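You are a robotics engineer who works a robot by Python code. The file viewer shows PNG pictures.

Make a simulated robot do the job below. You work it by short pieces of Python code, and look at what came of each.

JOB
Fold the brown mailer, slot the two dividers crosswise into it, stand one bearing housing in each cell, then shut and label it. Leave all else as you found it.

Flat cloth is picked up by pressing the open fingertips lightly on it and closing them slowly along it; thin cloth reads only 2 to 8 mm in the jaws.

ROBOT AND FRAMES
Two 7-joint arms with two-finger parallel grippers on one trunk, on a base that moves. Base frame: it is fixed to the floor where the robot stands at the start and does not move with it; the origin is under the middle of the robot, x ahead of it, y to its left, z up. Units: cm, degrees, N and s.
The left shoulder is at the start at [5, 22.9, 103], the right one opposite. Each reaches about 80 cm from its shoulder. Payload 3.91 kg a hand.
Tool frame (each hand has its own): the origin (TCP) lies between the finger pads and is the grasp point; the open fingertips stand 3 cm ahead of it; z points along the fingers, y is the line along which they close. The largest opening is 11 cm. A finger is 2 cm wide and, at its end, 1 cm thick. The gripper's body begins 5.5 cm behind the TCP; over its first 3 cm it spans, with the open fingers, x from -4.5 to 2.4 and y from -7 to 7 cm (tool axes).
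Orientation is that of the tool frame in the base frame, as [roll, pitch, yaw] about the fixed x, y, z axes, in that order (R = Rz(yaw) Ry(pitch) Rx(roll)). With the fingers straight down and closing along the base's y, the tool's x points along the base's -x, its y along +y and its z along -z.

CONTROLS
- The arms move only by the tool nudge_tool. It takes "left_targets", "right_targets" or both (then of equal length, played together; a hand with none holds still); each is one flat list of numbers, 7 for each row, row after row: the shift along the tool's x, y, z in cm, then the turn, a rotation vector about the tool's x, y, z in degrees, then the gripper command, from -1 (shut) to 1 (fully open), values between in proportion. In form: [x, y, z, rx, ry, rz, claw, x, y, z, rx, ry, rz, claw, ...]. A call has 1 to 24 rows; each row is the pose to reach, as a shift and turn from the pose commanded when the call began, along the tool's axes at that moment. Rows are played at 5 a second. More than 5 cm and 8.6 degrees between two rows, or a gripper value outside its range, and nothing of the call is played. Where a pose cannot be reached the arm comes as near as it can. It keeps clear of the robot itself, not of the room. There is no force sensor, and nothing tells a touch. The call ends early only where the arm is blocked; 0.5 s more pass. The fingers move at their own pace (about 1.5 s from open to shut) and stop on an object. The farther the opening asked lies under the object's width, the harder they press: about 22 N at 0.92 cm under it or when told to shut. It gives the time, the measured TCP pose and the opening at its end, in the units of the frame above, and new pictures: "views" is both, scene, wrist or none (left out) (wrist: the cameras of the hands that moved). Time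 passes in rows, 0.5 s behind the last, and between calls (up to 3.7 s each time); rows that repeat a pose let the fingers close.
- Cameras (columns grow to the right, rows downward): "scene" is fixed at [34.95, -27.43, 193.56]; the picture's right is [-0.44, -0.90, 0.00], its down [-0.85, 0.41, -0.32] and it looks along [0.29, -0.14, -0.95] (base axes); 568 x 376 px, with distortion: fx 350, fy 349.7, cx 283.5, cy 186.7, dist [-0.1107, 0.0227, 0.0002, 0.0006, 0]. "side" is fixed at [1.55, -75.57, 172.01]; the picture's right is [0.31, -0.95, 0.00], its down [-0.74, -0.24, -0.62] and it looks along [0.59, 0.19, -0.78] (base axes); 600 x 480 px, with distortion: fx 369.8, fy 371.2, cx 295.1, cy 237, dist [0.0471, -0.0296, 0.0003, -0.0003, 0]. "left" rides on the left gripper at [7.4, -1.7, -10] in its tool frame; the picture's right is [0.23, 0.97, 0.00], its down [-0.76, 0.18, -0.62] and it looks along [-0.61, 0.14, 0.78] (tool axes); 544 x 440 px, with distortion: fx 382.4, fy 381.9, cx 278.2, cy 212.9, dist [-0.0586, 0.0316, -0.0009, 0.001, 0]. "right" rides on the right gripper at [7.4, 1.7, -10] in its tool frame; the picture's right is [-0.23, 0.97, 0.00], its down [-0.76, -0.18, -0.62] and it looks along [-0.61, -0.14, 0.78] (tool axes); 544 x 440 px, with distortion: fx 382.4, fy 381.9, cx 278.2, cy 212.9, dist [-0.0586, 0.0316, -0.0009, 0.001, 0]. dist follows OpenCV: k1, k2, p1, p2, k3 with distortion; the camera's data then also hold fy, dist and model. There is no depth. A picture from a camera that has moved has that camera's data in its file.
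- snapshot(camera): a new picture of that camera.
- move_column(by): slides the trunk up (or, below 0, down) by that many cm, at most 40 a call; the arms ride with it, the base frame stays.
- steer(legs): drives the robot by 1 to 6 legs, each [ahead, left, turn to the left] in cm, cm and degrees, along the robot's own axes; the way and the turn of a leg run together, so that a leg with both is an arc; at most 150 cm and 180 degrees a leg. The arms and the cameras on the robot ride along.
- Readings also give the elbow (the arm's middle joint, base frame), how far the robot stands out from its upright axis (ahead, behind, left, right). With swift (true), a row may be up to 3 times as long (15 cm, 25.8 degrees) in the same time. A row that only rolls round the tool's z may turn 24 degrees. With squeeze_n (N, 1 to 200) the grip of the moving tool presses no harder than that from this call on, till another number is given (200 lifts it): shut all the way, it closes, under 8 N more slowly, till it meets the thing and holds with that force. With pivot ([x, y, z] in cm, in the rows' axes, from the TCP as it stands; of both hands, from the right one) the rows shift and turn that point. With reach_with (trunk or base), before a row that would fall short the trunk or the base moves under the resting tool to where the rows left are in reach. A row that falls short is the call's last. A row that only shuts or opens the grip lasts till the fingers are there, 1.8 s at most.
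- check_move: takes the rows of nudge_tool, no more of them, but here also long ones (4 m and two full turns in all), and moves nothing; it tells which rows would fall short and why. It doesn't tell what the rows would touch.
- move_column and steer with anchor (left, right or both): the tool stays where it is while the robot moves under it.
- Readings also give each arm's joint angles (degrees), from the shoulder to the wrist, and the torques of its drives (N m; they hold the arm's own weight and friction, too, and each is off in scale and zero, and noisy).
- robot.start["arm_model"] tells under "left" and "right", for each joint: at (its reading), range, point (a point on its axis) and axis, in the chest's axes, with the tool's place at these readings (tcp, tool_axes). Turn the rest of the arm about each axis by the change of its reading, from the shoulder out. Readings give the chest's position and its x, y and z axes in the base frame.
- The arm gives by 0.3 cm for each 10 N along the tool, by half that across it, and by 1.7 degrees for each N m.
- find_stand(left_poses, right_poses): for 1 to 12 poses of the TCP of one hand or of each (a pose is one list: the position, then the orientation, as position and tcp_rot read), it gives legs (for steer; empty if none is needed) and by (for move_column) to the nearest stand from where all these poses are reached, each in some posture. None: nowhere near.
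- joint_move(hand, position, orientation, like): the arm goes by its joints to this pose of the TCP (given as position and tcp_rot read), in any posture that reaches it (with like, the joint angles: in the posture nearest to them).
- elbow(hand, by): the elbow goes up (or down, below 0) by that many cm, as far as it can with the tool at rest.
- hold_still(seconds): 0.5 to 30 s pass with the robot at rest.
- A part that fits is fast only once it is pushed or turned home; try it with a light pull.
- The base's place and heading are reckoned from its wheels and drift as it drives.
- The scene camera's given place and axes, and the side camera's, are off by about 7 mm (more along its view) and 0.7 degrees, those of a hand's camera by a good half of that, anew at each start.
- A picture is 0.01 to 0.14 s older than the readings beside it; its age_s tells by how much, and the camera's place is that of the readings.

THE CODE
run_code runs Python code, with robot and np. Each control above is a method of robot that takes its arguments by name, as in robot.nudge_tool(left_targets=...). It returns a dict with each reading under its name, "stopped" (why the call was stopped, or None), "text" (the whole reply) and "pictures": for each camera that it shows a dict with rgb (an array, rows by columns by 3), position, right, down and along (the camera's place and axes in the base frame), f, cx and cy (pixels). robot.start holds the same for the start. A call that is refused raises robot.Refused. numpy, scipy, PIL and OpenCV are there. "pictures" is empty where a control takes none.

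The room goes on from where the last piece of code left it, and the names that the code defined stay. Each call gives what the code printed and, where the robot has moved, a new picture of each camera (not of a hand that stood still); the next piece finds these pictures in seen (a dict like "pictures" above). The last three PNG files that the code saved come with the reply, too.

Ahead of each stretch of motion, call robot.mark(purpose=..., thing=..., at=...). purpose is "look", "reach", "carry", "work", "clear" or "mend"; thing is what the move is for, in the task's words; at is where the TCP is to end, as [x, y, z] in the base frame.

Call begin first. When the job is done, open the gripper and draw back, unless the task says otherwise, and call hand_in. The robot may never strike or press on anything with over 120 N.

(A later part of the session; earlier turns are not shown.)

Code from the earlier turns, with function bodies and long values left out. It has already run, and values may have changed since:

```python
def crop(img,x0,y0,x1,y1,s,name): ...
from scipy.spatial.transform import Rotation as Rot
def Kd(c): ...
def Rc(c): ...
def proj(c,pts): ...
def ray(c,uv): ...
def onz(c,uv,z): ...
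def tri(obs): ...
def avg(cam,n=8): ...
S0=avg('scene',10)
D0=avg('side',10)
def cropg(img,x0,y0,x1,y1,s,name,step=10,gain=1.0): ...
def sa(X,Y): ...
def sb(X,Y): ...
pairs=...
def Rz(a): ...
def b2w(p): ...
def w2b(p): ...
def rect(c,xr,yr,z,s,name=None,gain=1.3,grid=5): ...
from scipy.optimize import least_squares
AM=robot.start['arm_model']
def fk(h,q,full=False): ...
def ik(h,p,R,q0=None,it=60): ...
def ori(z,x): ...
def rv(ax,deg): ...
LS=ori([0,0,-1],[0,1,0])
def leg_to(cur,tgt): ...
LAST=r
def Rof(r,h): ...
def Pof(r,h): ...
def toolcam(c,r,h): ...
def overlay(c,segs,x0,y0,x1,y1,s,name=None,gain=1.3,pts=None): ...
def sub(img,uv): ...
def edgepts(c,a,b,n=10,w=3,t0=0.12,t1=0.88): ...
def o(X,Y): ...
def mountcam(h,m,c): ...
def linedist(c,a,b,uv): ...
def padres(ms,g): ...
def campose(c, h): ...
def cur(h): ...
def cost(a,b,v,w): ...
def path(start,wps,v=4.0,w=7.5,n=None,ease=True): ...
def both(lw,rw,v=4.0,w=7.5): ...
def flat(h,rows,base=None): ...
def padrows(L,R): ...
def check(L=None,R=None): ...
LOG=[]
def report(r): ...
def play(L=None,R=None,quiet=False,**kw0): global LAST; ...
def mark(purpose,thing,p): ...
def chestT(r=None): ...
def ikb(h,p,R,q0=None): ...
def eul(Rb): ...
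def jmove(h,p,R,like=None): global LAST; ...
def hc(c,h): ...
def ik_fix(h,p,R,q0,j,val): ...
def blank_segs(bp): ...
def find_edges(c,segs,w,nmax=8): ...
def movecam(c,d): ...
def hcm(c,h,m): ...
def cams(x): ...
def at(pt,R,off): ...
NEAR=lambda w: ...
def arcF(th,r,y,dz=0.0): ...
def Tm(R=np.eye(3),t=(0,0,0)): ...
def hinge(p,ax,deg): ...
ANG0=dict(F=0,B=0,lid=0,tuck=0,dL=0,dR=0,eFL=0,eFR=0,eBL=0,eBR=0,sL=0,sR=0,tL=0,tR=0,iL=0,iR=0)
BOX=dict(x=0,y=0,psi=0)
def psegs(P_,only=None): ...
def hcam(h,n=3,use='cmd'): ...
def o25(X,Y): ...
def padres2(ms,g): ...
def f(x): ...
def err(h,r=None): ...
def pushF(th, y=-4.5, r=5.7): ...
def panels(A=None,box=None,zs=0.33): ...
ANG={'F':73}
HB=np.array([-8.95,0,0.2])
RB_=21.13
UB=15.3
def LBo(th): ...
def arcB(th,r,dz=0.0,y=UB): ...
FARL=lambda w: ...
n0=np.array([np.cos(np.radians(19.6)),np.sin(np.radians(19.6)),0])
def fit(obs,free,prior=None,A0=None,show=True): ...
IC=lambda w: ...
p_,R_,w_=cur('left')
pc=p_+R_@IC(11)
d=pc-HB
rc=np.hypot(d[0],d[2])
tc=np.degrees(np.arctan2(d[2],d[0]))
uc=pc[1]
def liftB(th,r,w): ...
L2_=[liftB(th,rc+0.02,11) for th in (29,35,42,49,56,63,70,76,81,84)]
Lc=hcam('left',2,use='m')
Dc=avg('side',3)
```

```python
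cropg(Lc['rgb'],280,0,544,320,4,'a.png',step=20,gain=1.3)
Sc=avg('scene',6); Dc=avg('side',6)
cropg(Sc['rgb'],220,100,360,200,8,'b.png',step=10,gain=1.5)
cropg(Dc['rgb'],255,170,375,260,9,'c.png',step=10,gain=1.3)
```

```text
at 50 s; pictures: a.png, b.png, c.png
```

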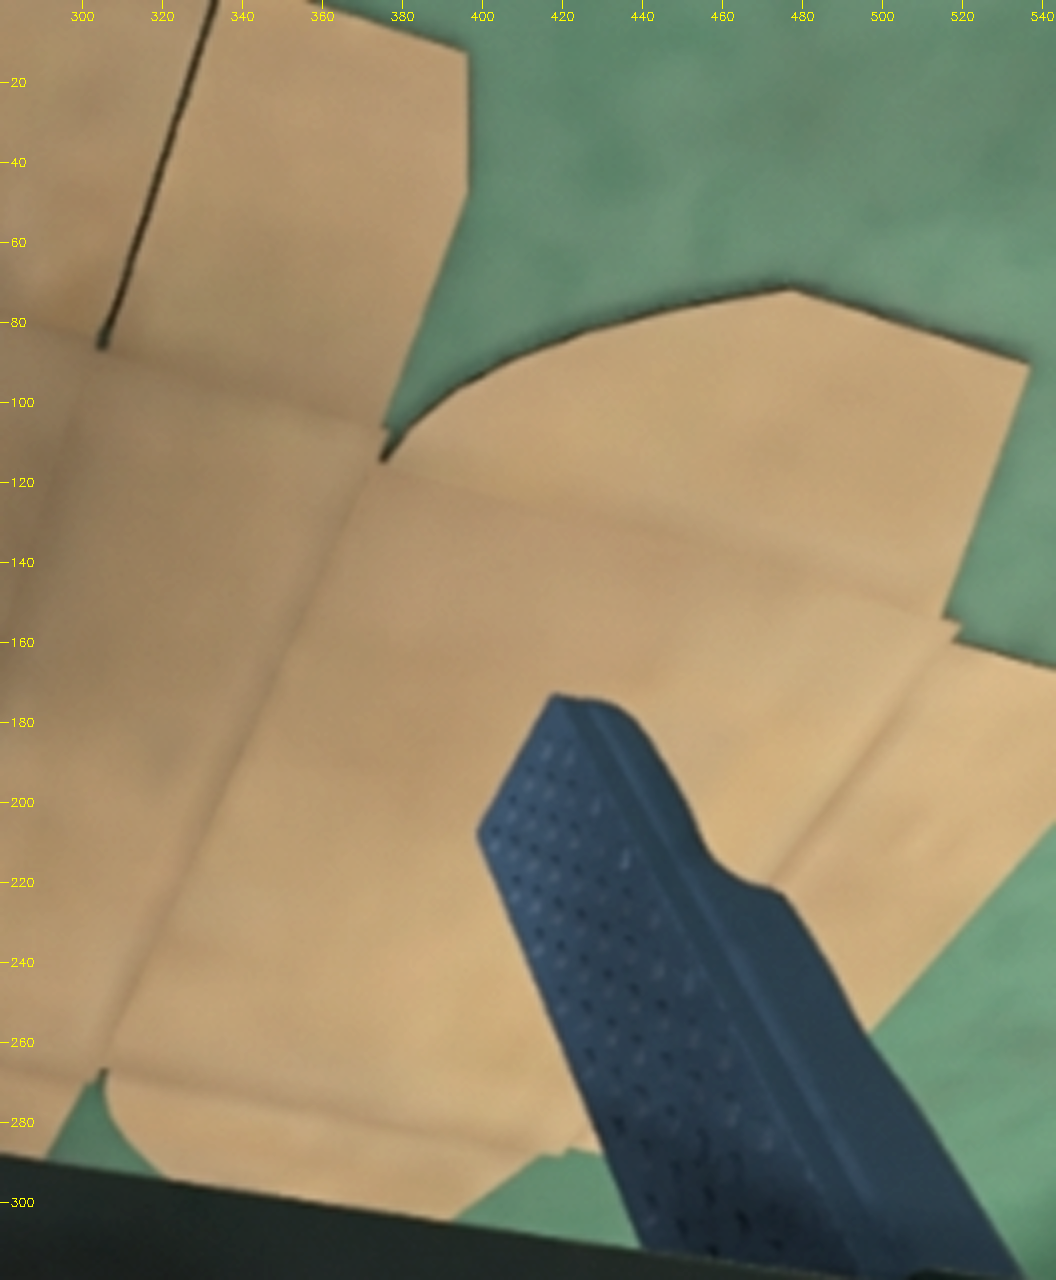

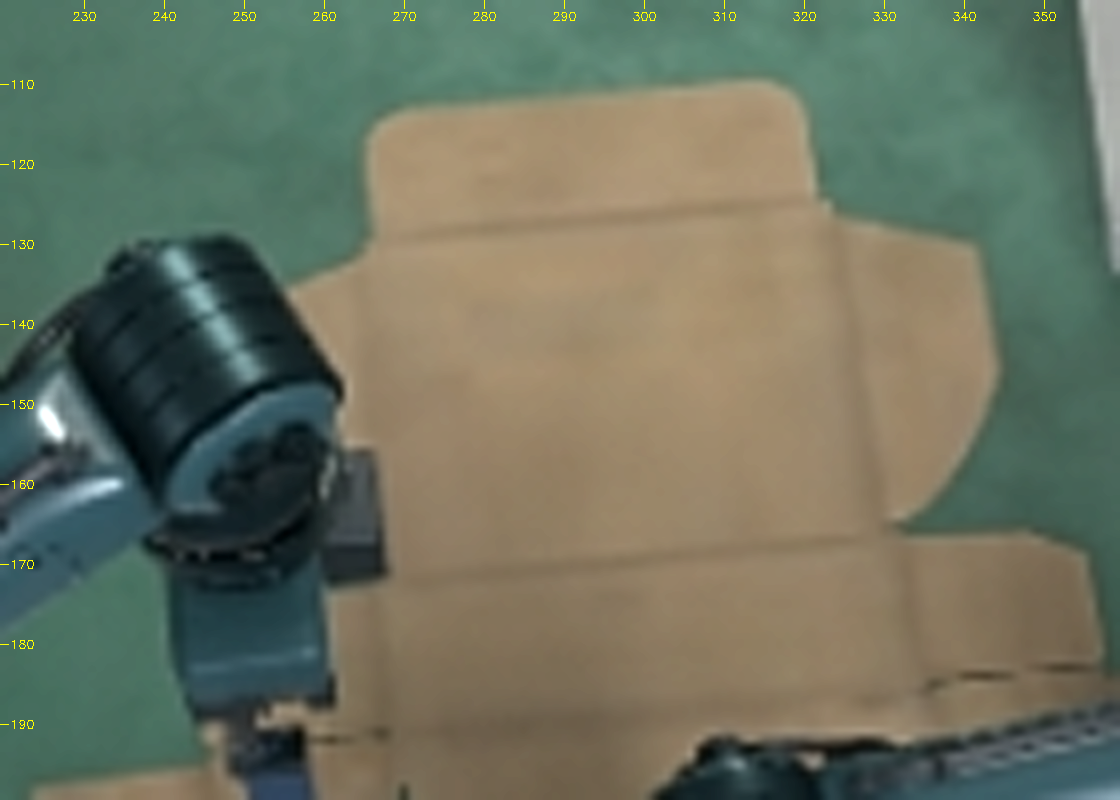

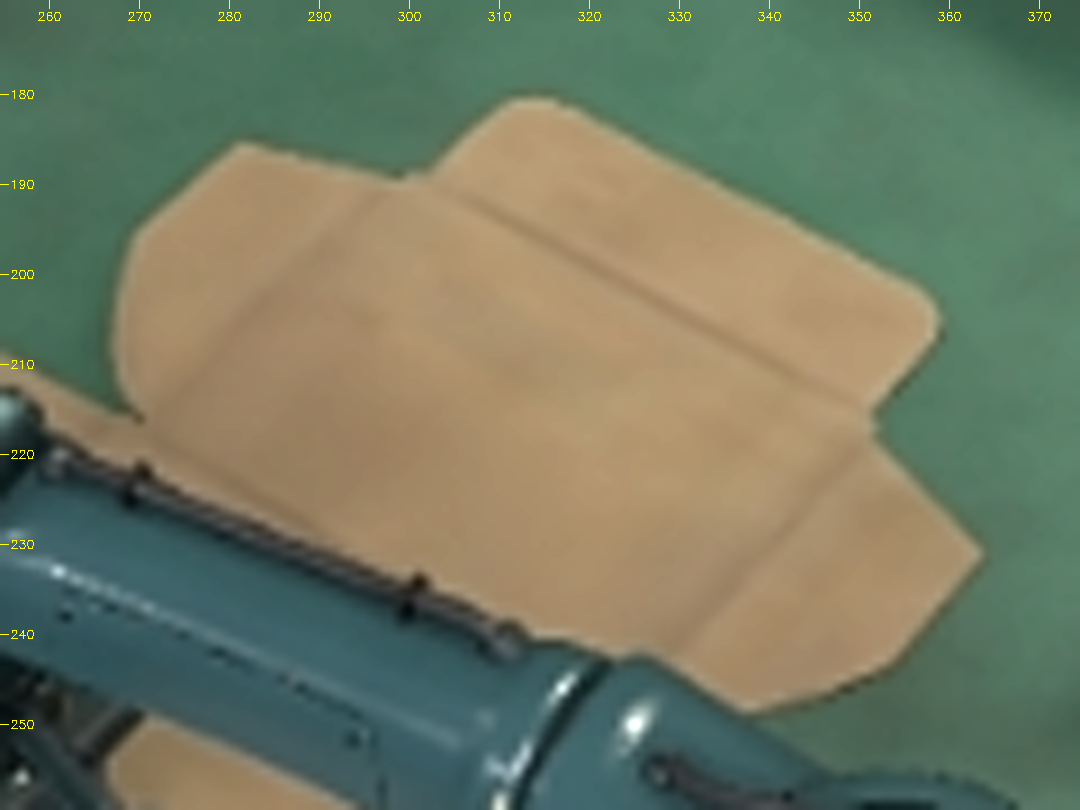

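```python
def o4(X,Y): return (280+X/4-.5,Y/4-.5)
ob=[(Lc,'dL',0,o4(381,462)),(Lc,'dL',6,o4(792,291)),(Lc,'dL',7,o4(1029,367)),(Lc,'dL',8,o4(941,617)),(Lc,'lid',2,o4(962,626)),(Lc,'eBL',3,o4(467,54)),(Lc,'eBL',4,o4(468,193)),(Lc,'dR',0,o4(106,1069)),(Lc,'slotL-1',0,o25(449,152)),(Lc,'slotL-1',1,o25(350,125)),(Lc,'slotL1',0,o25(603,193)),(Lc,'slotL1',1,o25(695,215)),(Lc,'slotR1',1,o25(580,636))]
fit(ob,['B','lid','dL','x','y','psi'],None,{'B':0})
# register the fixed cameras on the start pose of the blank
P0=panels({'F':0},{'x':0,'y':0,'psi':0})
def mid(n): return P0[n].mean(0)
M3={'slotLB':mid('slotL1'),'slotLF':mid('slotL-1'),'slotRB':mid('slotR1'),'slotRF':mid('slotR-1'),'innerLB':P0['iL'][2],'innerLF':P0['iL'][1],'innerRB':P0['iR'][2],'innerRF':P0['iR'][1],'notch':P0['F'][3],'dustL':P0['dL'][7],'dustR':P0['dR'][7],'earRF':P0['eFR'][3],'earRB':P0['eBR'][3],'earLB':P0['eBL'][3],'baseLB':np.array([8.58,11.5,.33]),'baseLF':np.array([-8.58,11.5,.33]),'baseRB':np.array([8.58,-11.5,.33]),'baseRF':np.array([-8.58,-11.5,.33])}
FIX={}
for nm,c,j in (('scene',S0,0),('side',D0,1)):
    def f(d): 
        cc=movecam(c,d); return np.r_[np.concatenate([(proj(cc,b2w(M3[k]))[0]-pairs[k][j])/0.35 for k in M3]),d[:3]/1.0,d[3:]/0.7]
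    s=least_squares(f,np.zeros(6),loss='soft_l1'); FIX[nm]=s.x; print(nm,s.x.round(2),np.sqrt(np.mean(s.fun[:-6]**2))*.35)
def fcam(nm,n=5): return movecam(avg(nm,n),FIX[nm])
Sc=movecam(Sc,FIX['scene']); Dc=movecam(Dc,FIX['side'])
def oc(X,Y): return (255+X/9-.5,170+Y/9-.5)
def ob8(X,Y): return (220+X/8-.5,100+Y/8-.5)
ob+=[(Dc,'dL',7,oc(243,141)),(Dc,'dR',7,oc(986,552)),(Dc,'dR',6,oc(897,661)),(Sc,'dR',7,ob8(976,244)),(Sc,'dR',6,ob8(1000,370))]
fit(ob,['B','lid','dL','x','y','psi'],None,{'B':0})
```

```text
{'B': -0.15, 'lid': 0.78, 'dL': 1.91, 'x': -17.68, 'y': 0.01, 'psi': 0.23} res [1.  0.5 0.3 0.9 0.1 0.7 1.5 0.2 0.2 0.9 0.8 1.1 0.8]
scene [-0.84  0.29 -0.26 -0.19 -0.19  0.08] 0.27054104396637285
side [-0.02  0.33 -0.24  0.26  0.45  0.13] 0.3187660366401418
{'B': 0.06, 'lid': 0.6, 'dL': 1.66, 'x': -17.67, 'y': -0.0, 'psi': 0.28} res [1.1 0.4 0.2 0.8 0.2 0.6 1.5 0.4 0.4 1.1 0.8 1.2 0.8 1.1 1.  1.8 1.  0.7]
at 50 s; pictures: none, as the robot has not moved
```

```python
BOX.update(x=-17.67,y=0.0,psi=0.25); ANG={'F':69}
HB=np.array([-9.27-0.07,0,0.2]); RB_=21.13
C0=np.array([HB[0]+RB_,UB,0]); R_=LBo(0)
def wristF(h,r=None):
    r=r or LAST; t=r[h+'_joint torques']; return np.hypot(t[4],t[5])/0.22
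L1=path('left',[(at([7,UB,12],R_,FARL(11)),R_,11),(at(C0+0.7*n0+[0,0,2.0],R_,FARL(11)),R_,11),(at(C0+0.6*n0+[0,0,0.4],R_,FARL(11)),R_,11)],v=4)
L1+=[(at(C0+k*n0+[0,0,z],R_,FARL(11)),R_,11) for k,z in ((0.5,-0.1),(0.4,-0.15),(0.0,-0.15),(-0.38,-0.1))]
mark('mend','brown mailer lid edge',L1[-1][0]); r=play(L1); print('edge force',wristF('left'))
Lc=hcam('left',2,use='m'); cropg(Lc['rgb'],340,110,480,290,6,'a.png',step=20,gain=1.8)
```

```text
left at [ 6.95 13.67  3.31] err [0.52 0.27 0.08] rot err [ 0.3 -1.4  0.2] w 11.01 q [91.2, 8.3, -99.3, 37.4, 99.9, -86.8, -42.0] tq [14.14, -2.95, 3.89, 2.3, 1.93, -2.22, 0.05] elbow [-20.  27.  24.]
right at [-21.85  -0.36   3.29] err [-0.05  0.14  0.94] rot err [-0.   0.   0.4] w 6.0 q [92.8, 19.6, -96.0, 116.0, 90.3, -84.3, 6.1] tq [5.47, 1.07, -1.54, -2.07, -1.73, 1.07, 0.13] elbow [-21. -30.  25.]
clock 53.2 chest [-55.5   0.9  23.9] stopped: None
edge force 13.371132715018748
at 53 s; pictures: scene, left, side, a.png
```

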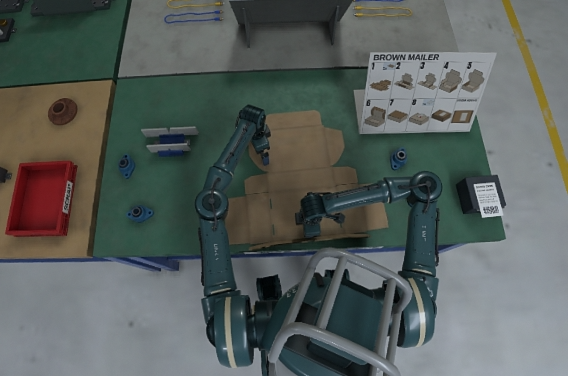

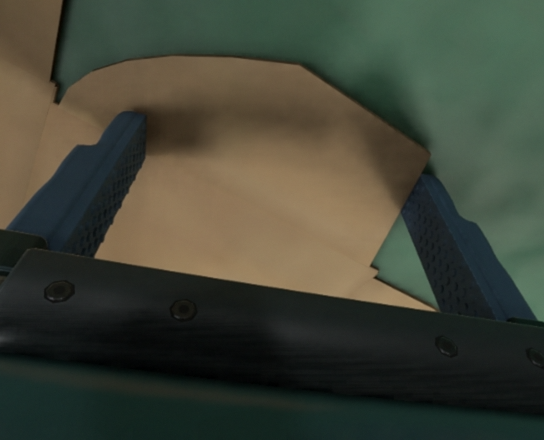

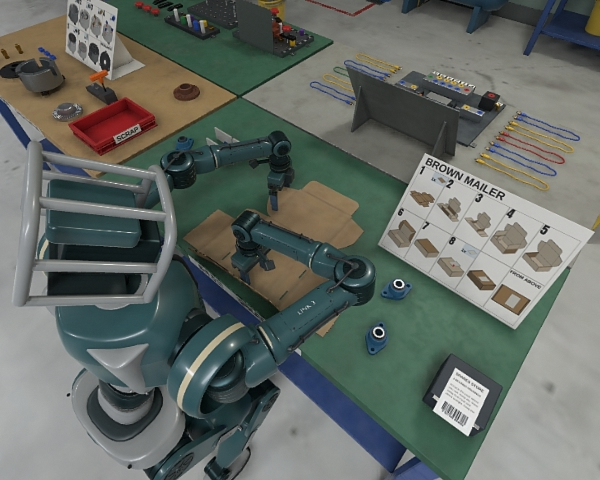

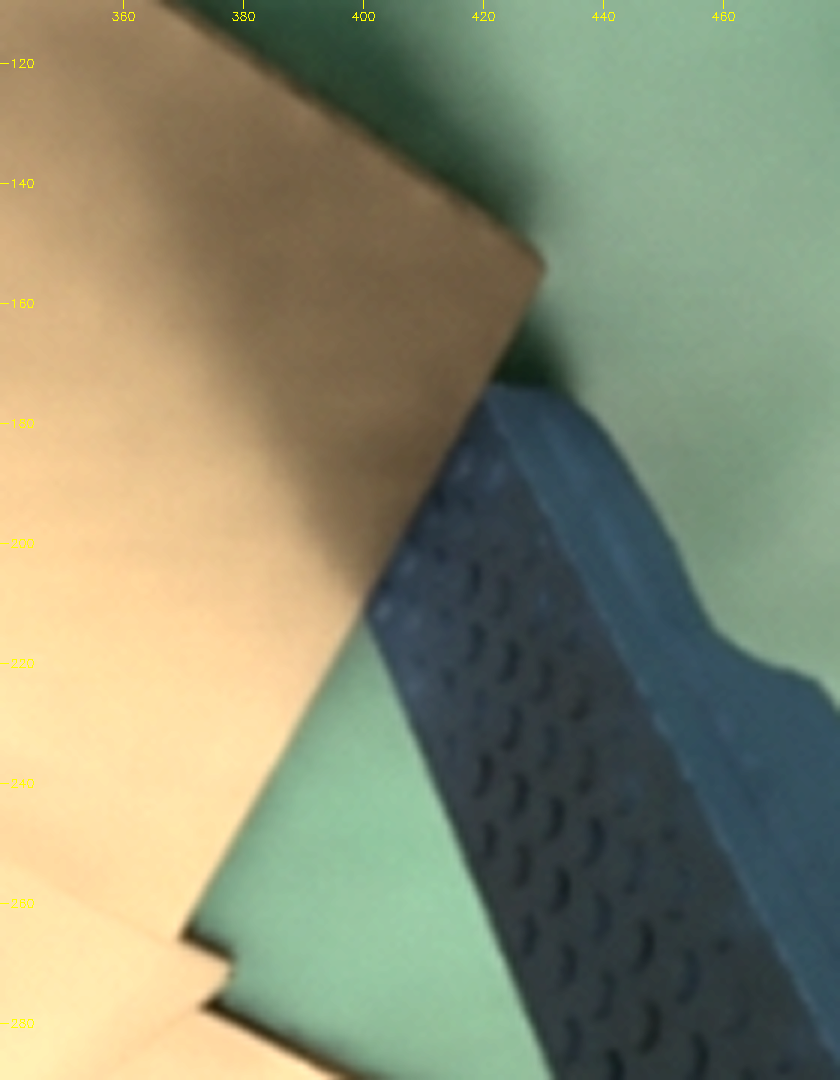

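```python
HB=np.array([-9.03,0,0.2])
def LBr(yaw,roll,lean=3.5): return rv([0,0,1],yaw)@rv([0,1,0],lean)@rv([-1,0,0],roll)@LS
print(LBr(0,25,0).round(2))
PA=np.array([-0.97,5.5,2.85]); PB=np.array([0.97,5.5,1.7])
p_,R_,w_=cur('left'); pc=p_+R_@PA; d=pc-HB; rA=np.hypot(d[0],d[2])+0.2; uA=pc[1]; print(pc,rA)
rows=[]
for th,yaw,roll in ((0.8,19,0),(2.5,18.5,0),(4.5,18.5,3),(6.5,18.5,10),(8.5,19,17),(10.5,20,24)):
    R_=LBr(yaw,roll); rows.append((at(arcB(th,rA,0,uA),R_,PA),R_,11))
pB=rows[-1][0]+rows[-1][1]@PB; d=pB-HB; rB=np.hypot(d[0],d[2]); tB=np.degrees(np.arctan2(d[2],d[0])); uB=pB[1]; print(pB,rB,tB)
for dth,yaw,dr in ((2,25,-0.05),(4.5,29,-0.1),(8,30,-0.12)):
    R_=LBr(yaw,24); rows.append((at(arcB(tB+dth,rB+dr,0,uB),R_,PB),R_,11))
check(rows)
mark('work','brown mailer back wall',rows[-1][0]); r=play(rows); print('edge force',wristF('left'))
Lc=hcam('left',2,use='m'); cropg(Lc['rgb'],340,110,480,290,6,'a.png',step=20,gain=1.8)
overlay(Lc,psegs(panels({'B':10,'lid':12,'dL':10},{'x':-17.5})),0,0,544,330,2.5,'b.png')
```

```text
[[ 0.    1.    0.  ]
 [ 0.91  0.   -0.42]
 [-0.42  0.   -0.91]]
[11.76603288 14.2618045   0.04972022] 20.996575856732427
[10.86385437 16.37220002  4.28734246] 20.309402015257664 11.61028202461072
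9 rows: every row is in reach
left at [ 5.72 13.63  9.37] err [0.28 0.11 0.11] rot err [ 0.3 -0.9  0.3] w 11.01 q [90.9, 29.0, -88.3, 66.2, 102.0, -71.1, -24.2] tq [13.86, -2.07, 5.55, 2.71, 1.74, -0.89, 0.23] elbow [-23.  37.  25.]
right at [-21.84  -0.36   3.29] err [-0.04  0.14  0.94] rot err [0.1 0.  0.3] w 6.0 q [91.9, 19.5, -96.8, 115.8, 89.0, -83.5, 6.2] tq [5.61, 0.71, -1.9, -2.05, -1.37, 0.78, 0.12] elbow [-20. -30.  26.]
clock 55.5 chest [-55.5   0.9  24.8] stopped: None
edge force 8.883660365390119
at 55 s; pictures: scene, left, side, a.png, b.png
```

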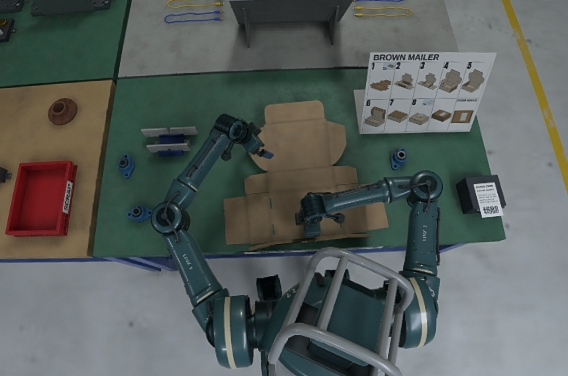

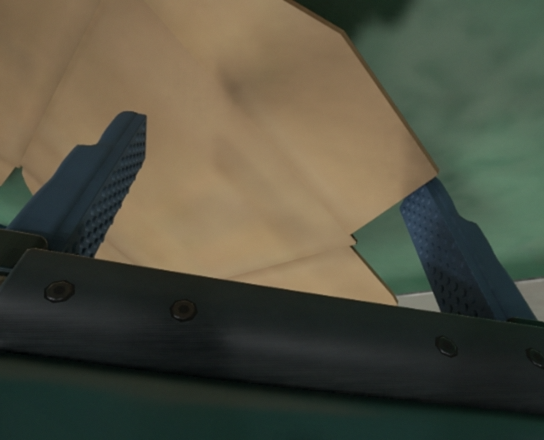

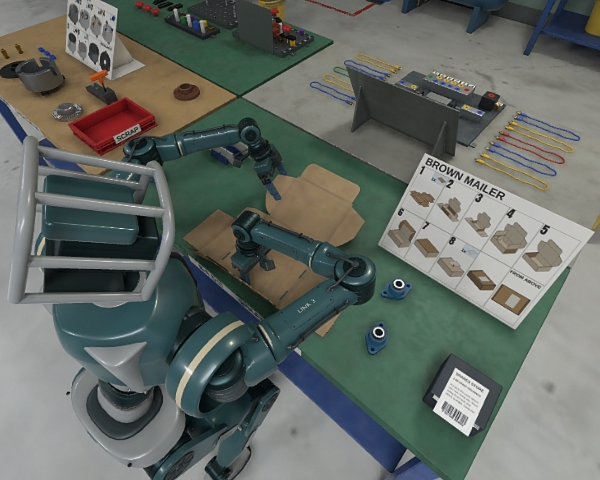

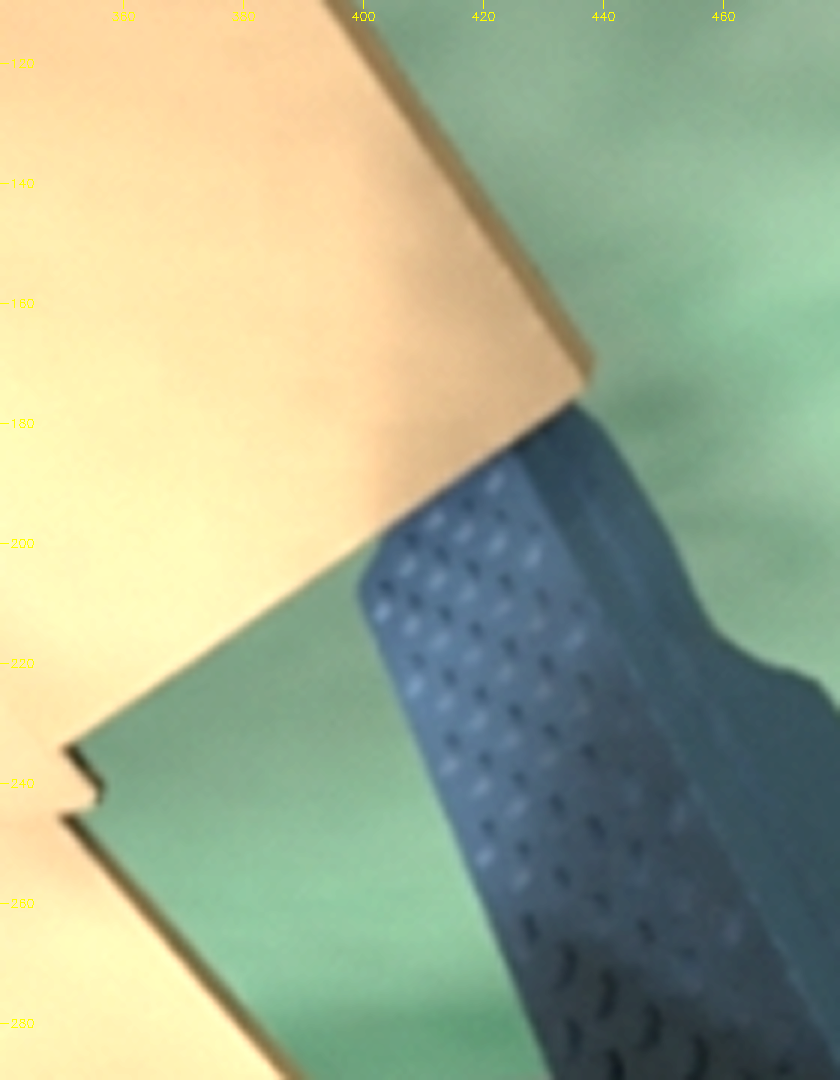

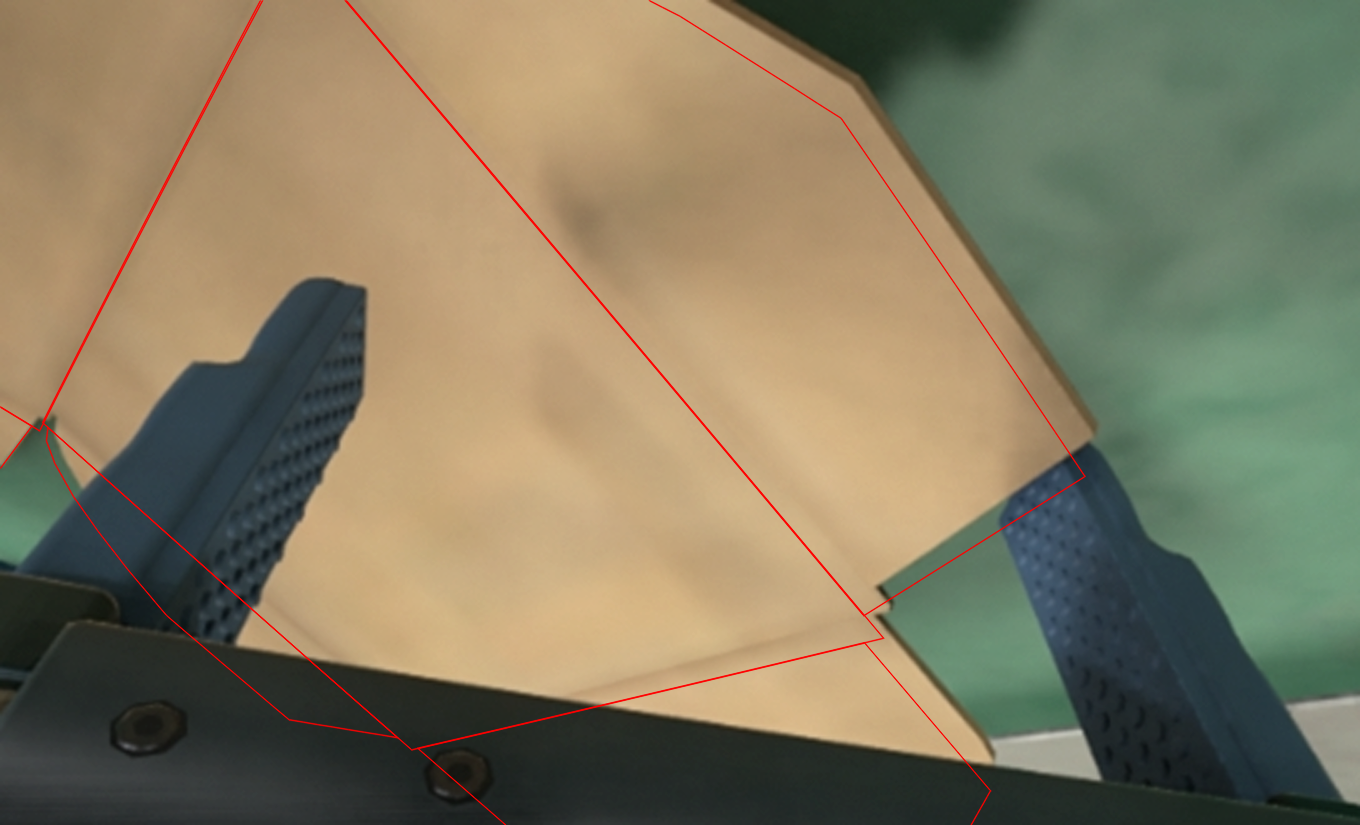

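```python
fit([(Lc,'dL',6,o25(857,80)),(Lc,'dL',7,o25(1093,437)),(Lc,'dL',8,o25(876,586)),(Lc,'lid',2,o25(893,607)),(Lc,'dR',0,o25(54,417))],['B','lid','dL','x','y'],{'x':.1,'y':.1},{'B':10,'lid':10,'dL':10})
PB=np.array([0.97,5.5,2.35])
p_,R_,w_=cur('left'); pB=p_+R_@PB; d=pB-HB; rB=np.hypot(d[0],d[2]); tB=np.degrees(np.arctan2(d[2],d[0])); uB=pB[1]; print(pB,rB,tB)
rows=[]
for th,yaw,roll in ((tB+2.5,30,22),(tB+8,30,17),(tB+14,29.5,12),(tB+20,29,7),(tB+25,28,4)):
    R_=LBr(yaw,roll); rows.append((at(arcB(th,rB+0.05,0,uB),R_,PB),R_,11))
mark('work','brown mailer back wall',rows[-1][0]); r=play(rows); print('edge force',wristF('left'))
Lc=hcam('left',2,use='m'); cropg(Lc['rgb'],340,110,480,290,6,'a.png',step=20,gain=1.8)
overlay(Lc,psegs(panels({'B':33,'lid':13,'dL':10},{'x':-17.5})),0,0,544,330,2.5,'b.png')
```

```text
{'B': 6.64, 'lid': 14.3, 'dL': 9.17, 'x': -17.61, 'y': 0.14} res [1.1 1.1 1.3 0.3 1.1]
[10.08915617 16.12511579  6.38328267] 20.09415629103722 17.921607677238825
left at [ 1.37 12.94 16.55] err [-0.01  0.03 -0.11] rot err [ 0.4 -0.3  0.1] w 11.01 q [101.9, 20.6, -91.0, 62.2, 102.7, -95.4, -19.4] tq [15.19, -1.68, 5.58, -0.43, 0.78, -0.32, -0.05] elbow [-22.  33.  31.]
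right at [-21.84  -0.36   3.29] err [-0.04  0.14  0.94] rot err [0.1 0.  0.3] w 6.0 q [91.9, 19.5, -96.9, 115.7, 89.0, -83.5, 6.1] tq [5.72, 0.91, -1.69, -1.9, -1.21, 0.68, 0.22] elbow [-20. -30.  26.]
clock 56.8 chest [-55.5   0.9  24.8] stopped: None
edge force 3.8322252560650893
at 57 s; pictures: scene, left, side, a.png, b.png
```

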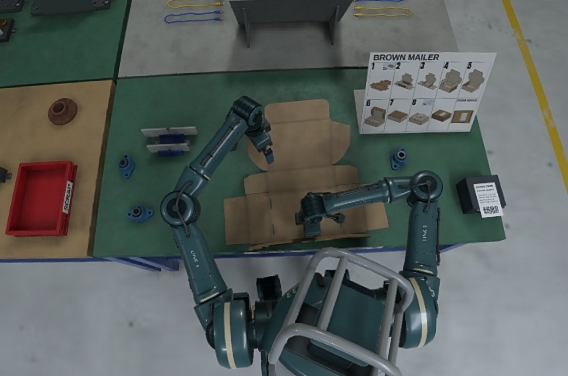

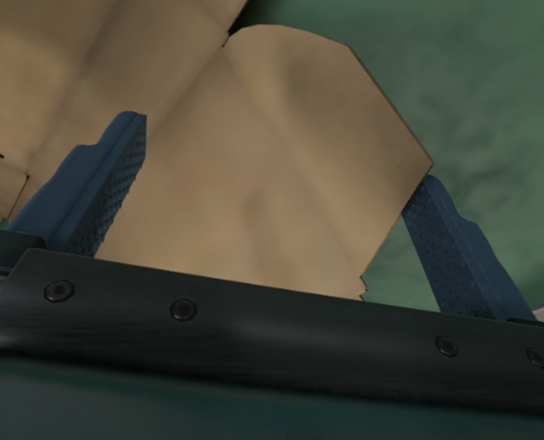

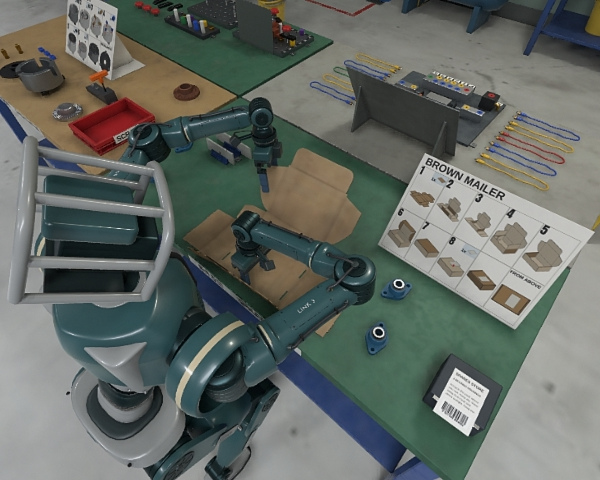

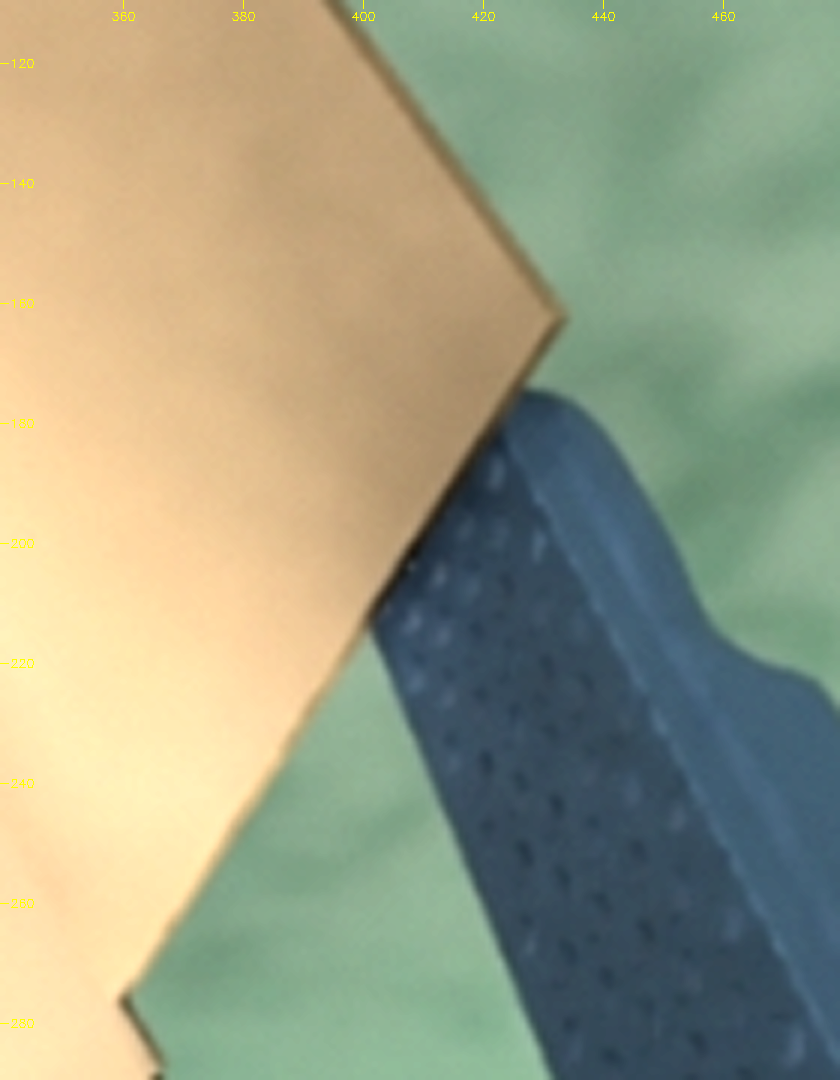

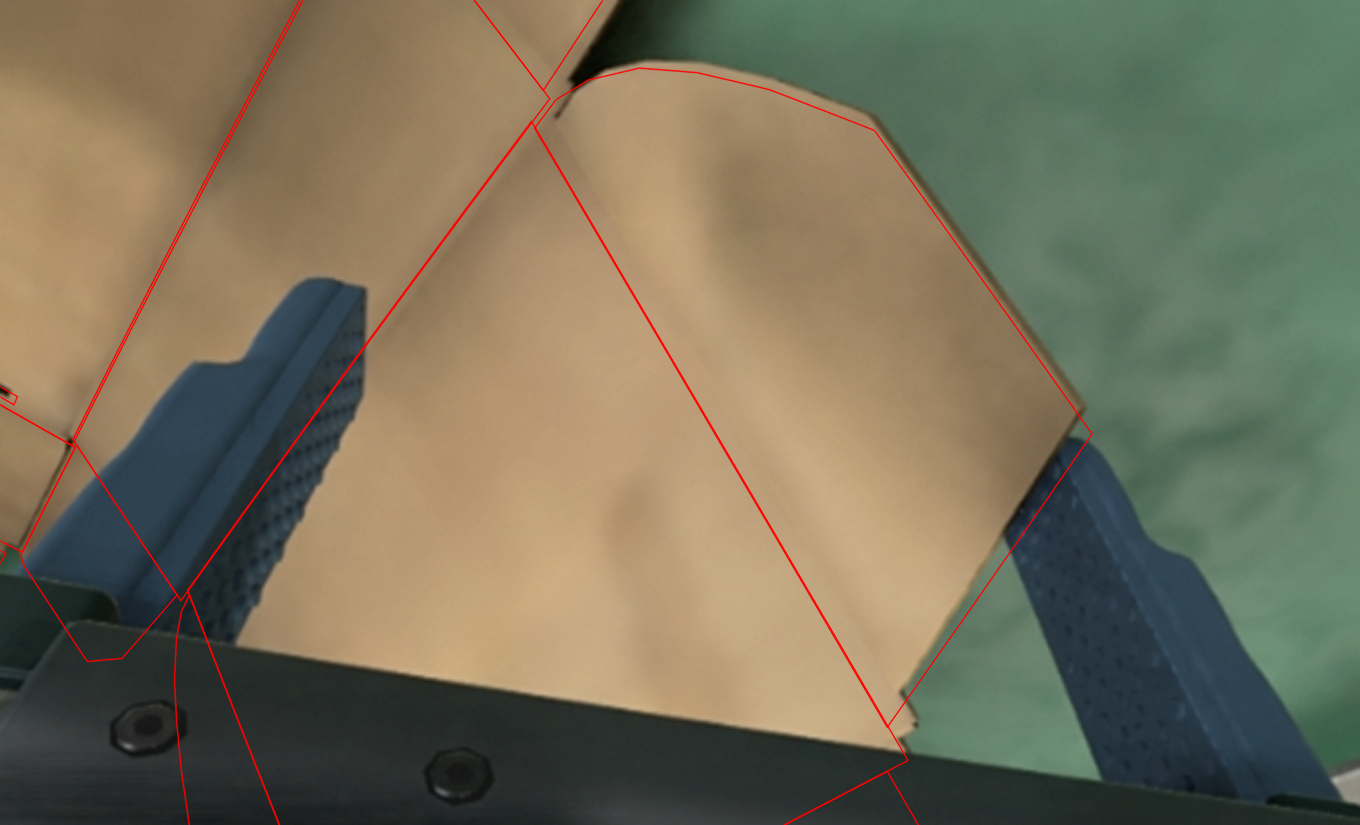

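```python
fit([(Lc,'dL',6,o25(870,117)),(Lc,'dL',7,o25(1078,409)),(Lc,'dL',8,o25(901,692)),(Lc,'lid',2,o25(915,722)),(Lc,'dL',0,o25(555,118))],['B','lid','dL','x','y'],{'x':.1,'y':.1},{'B':30,'lid':10,'dL':10})
rows=[]
for th,yaw,roll,dep in ((47,27,3,0.15),(53,24,2,0.35),(60,20,1,0.7),(67,16,0,1.1)):
    R_=LBr(yaw,roll); rows.append((at(arcB(th,rB+0.05,0,uB)-[0,0,dep],R_,PB),R_,11))
mark('work','brown mailer back wall',rows[-1][0]); r=play(rows); print('edge force',wristF('left'))
Lc=hcam('left',2,use='m')
overlay(Lc,psegs(panels({'B':56,'lid':15,'dL':10},{'x':-17.5})),0,0,544,330,2.5,'b.png')
```

```text
{'B': 24.14, 'lid': 21.79, 'dL': 14.53, 'x': -17.73, 'y': 0.09} res [0.4 0.5 1.5 1.  1. ]
left at [-5.91 13.5  20.19] err [ 0.12 -0.22 -0.13] rot err [-0.  -0.6  0.1] w 11.01 q [106.9, 28.0, -89.2, 81.3, 106.5, -101.7, -18.9] tq [13.84, -1.78, 6.62, -0.85, 0.6, -0.09, -0.15] elbow [-24.  37.  33.]
right at [-21.84  -0.36   3.29] err [-0.04  0.14  0.94] rot err [0.1 0.  0.3] w 6.0 q [91.9, 19.5, -96.8, 115.7, 89.1, -83.5, 6.1] tq [5.27, 0.66, -1.65, -1.83, -1.22, 0.7, 0.16] elbow [-20. -30.  26.]
clock 58.0 chest [-55.6   0.9  24.8] stopped: None
edge force 2.757783874930457
at 58 s; pictures: scene, left, side, b.png
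```

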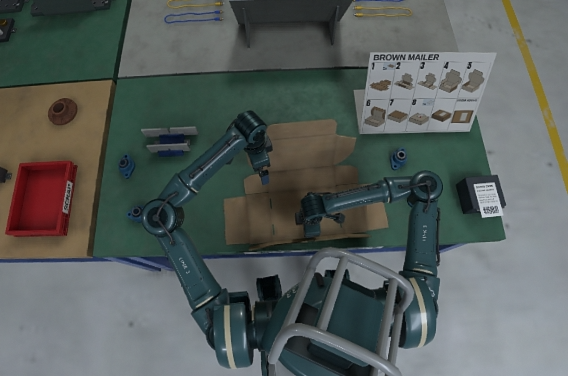

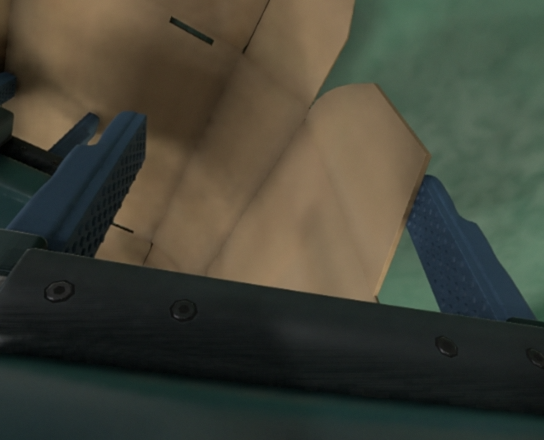

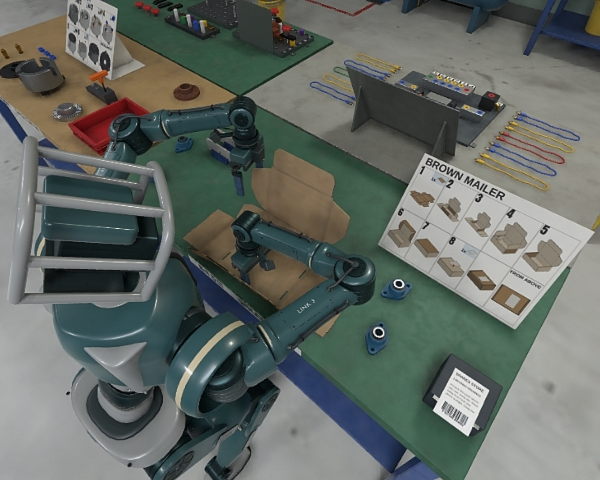

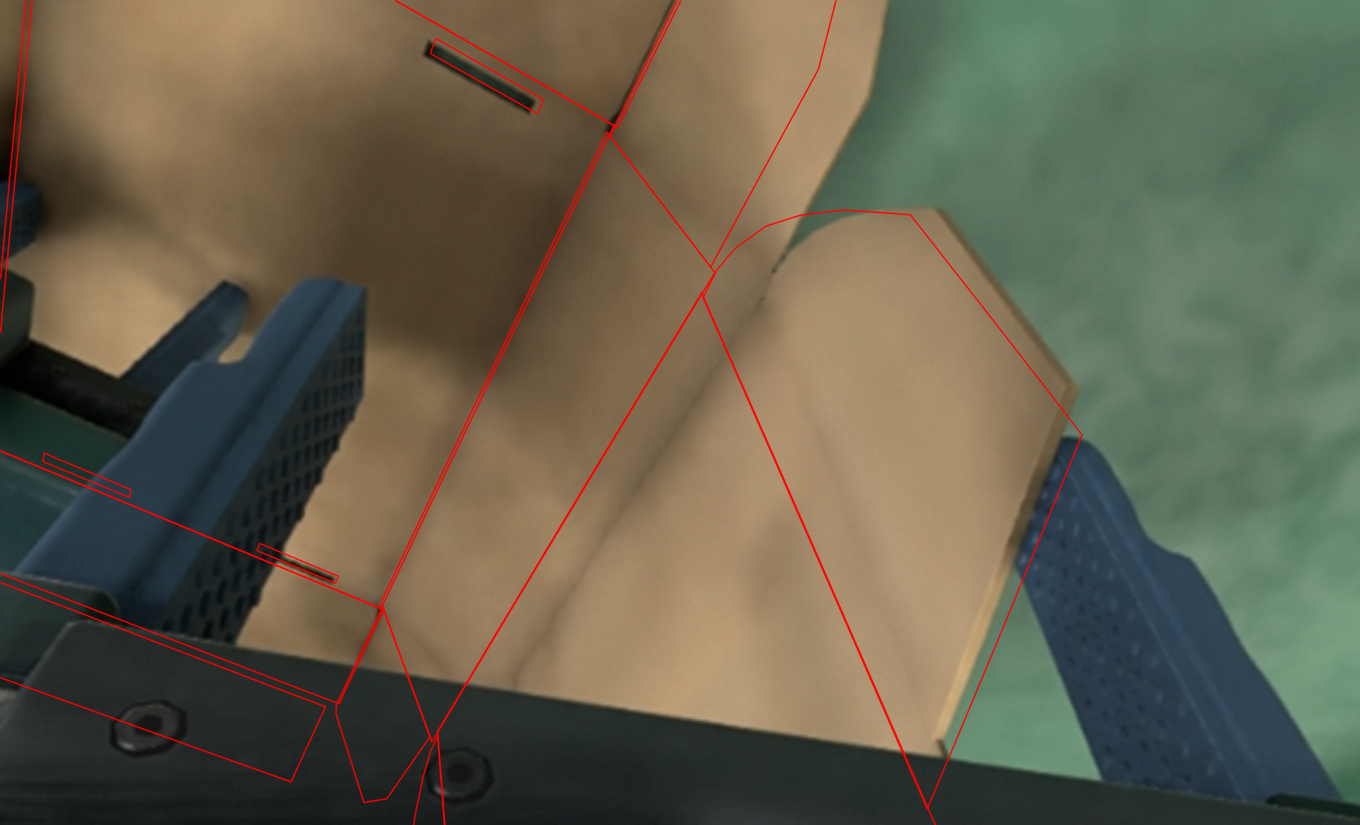

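```python
Dc=fcam('side'); Sc=fcam('scene')
ob=[(Lc,'dL',6,o25(932,210)),(Lc,'dL',7,o25(1066,387)),(Lc,'dL',8,o25(933,741)),(Lc,'dL',0,o25(762,302)),(Lc,'eBL',4,o25(871,93)),(Lc,'slotL1',1,o25(531,113)),(Lc,'slotL1',0,o25(424,55)),(Lc,'slotR1',1,o25(334,578))]
A_=fit(ob,['B','lid','dL','x','y'],{'x':.3,'y':.3},{'B':45,'lid':30,'dL':10})
def show(A_,names=('side','scene'),cs=None,box=None):
    a={k:v for k,v in A_.items() if k in ANG0}; b={k:v for k,v in A_.items() if k not in ANG0}
    sg=psegs(panels(a,b))
    if 'side' in names: overlay(Dc,sg,170,130,400,345,5,'b.png',1.4)
    if 'scene' in names: overlay(Sc,sg,200,100,410,260,5,'c.png',1.5)
show(A_)
# gravity model of the joint torques, from free-air readings
def gfeat(h,q):
    m=AM[h]; R=np.eye(3); t=np.zeros(3); Rs=[];pts=[];axs=[]
    for i in range(7):
        a=np.array(m['axis'][i],float); a/=np.linalg.norm(a); p=np.array(m['point'][i],float)
        pts.append(R@p+t); axs.append(R@a); Ri=Rot.from_rotvec(a*np.radians(q[i]-m['at'][i])).as_matrix(); t=R@(p-Ri@p)+t; R=R@Ri
    P_,Rt=fk(h,q)
    M=[(2,(pts[1]+pts[3])/2),(2,pts[3]),(4,(pts[3]+pts[5])/2),(5,pts[5]),(6,P_-9*Rt[:,2]),(6,P_-9*Rt[:,2]+7*Rt[:,0])]
    F=np.zeros((7,len(M)))
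    for k,(jl,c) in enumerate(M):
        for j in range(jl+1): F[j,k]=axs[j]@np.cross((c-pts[j])/100,[0,0,9.81])
    return F,np.array(pts),np.array(axs),P_,Rt
for i,(t,d,r) in enumerate(LOG): print(i,t,{h:round(float(np.linalg.norm(d[h][2]-d[h][0])),2) for h in d},r['left_joint torques'][2:6],r['right_joint torques'][2:6])
```

```text
{'B': 32.03, 'lid': 44.54, 'dL': 12.41, 'x': -17.65, 'y': -0.08} res [0.6 1.4 0.6 0.8 0.3 0.5 0.7 0.8]
0 6.7 {'left': 0.05, 'right': 0.17} [5.17, -0.03, -0.1, 0.02] [5.03, -1.8, 0.0, 0.01]
1 10.8 {'left': 0.07, 'right': 0.11} [5.2, -0.19, -0.01, -0.08] [4.75, -2.45, -0.12, 0.02]
2 12.4 {'left': 0.07, 'right': 0.29} [5.31, -0.51, 0.01, 0.02] [6.09, -0.62, -0.09, 0.06]
3 14.0 {'left': 0.71, 'right': 0.09} [1.92, -0.54, -0.28, -0.02] [5.44, -0.65, -0.06, 0.0]
4 15.1 {'left': 0.71, 'right': 0.32} [2.05, -0.42, -0.22, -0.09] [5.49, -2.2, -0.93, 0.05]
5 18.0 {'left': 0.71, 'right': 0.08} [1.87, -0.06, -0.08, -0.11] [5.3, -1.36, -0.06, 0.11]
6 20.1 {'left': 1.63, 'right': 0.52} [-1.69, 0.33, 0.14, 0.53] [5.76, -3.81, -2.24, 0.51]
7 21.3 {'left': 1.69, 'right': 0.4} [-1.59, 0.39, 0.17, 0.53] [7.1, -3.72, -1.76, 0.85]
8 22.2 {'left': 1.69, 'right': 0.47} [-2.05, 0.47, 0.32, 0.23] [6.54, -3.53, -1.82, 0.75]
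9 24.7 {'left': 1.69, 'right': 0.26} [-2.0, 0.67, 0.17, 0.37] [4.42, -1.65, -0.99, 0.22]
10 26.7 {'left': 1.69, 'right': 0.15} [-1.89, 0.37, 0.16, 0.41] [5.7, -1.69, -0.25, 0.24]
11 27.7 {'left': 1.69, 'right': 0.16} [-1.68, 0.59, 0.14, 0.45] [5.52, -1.28, 0.05, -0.06]
12 30.7 {'left': 0.85, 'right': 0.03} [1.34, -0.08, -0.16, 0.74] [3.78, -1.58, -0.83, 0.32]
13 31.6 {'left': 0.85, 'right': 0.34} [1.42, 0.22, 0.06, 0.55] [2.38, -1.98, -1.19, 0.98]
14 34.3 {'left': 0.85, 'right': 0.18} [1.46, -0.14, -0.12, 0.87] [5.36, -0.6, -0.01, 0.03]
15 36.0 {'left': 0.85, 'right': 0.71} [1.4, 0.53, 0.13, 0.11] [1.38, -2.31, -1.63, 1.48]
16 39.6 {'left': 0.18, 'right': 0.57} [4.74, 0.29, -0.02, -0.04] [1.67, -0.36, 0.06, -0.08]
17 41.9 {'left': 0.12, 'right': 0.58} [4.67, 0.18, 0.07, -0.05] [1.57, 0.96, 0.69, 0.12]
18 43.0 {'left': 0.14, 'right': 0.41} [4.52, 0.29, 0.04, -0.12] [1.24, 1.07, 0.67, 0.2]
19 45.4 {'left': 0.61, 'right': 0.95} [4.0, 3.78, 2.47, -2.55] [-1.58, -2.55, -1.67, 1.01]
20 47.1 {'left': 0.25, 'right': 0.95} [4.58, 1.62, 1.62, -1.13] [-1.66, -2.17, -1.43, 0.9]
21 50.3 {'left': 0.12, 'right': 0.95} [5.79, -2.38, -0.08, 0.02] [-1.57, -1.98, -1.1, 0.78]
22 53.2 {'left': 0.59, 'right': 0.95} [3.89, 2.3, 1.93, -2.22] [-1.54, -2.07, -1.73, 1.07]
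23 55.5 {'left': 0.33, 'right': 0.95} [5.55, 2.71, 1.74, -0.89] [-1.9, -2.05, -1.37, 0.78]
24 56.8 {'left': 0.12, 'right': 0.95} [5.58, -0.43, 0.78, -0.32] [-1.69, -1.9, -1.21, 0.68]
25 58.0 {'left': 0.28, 'right': 0.95} [6.62, -0.85, 0.6, -0.09] [-1.65, -1.83, -1.22, 0.7]
at 58 s; pictures: b.png, c.png
```

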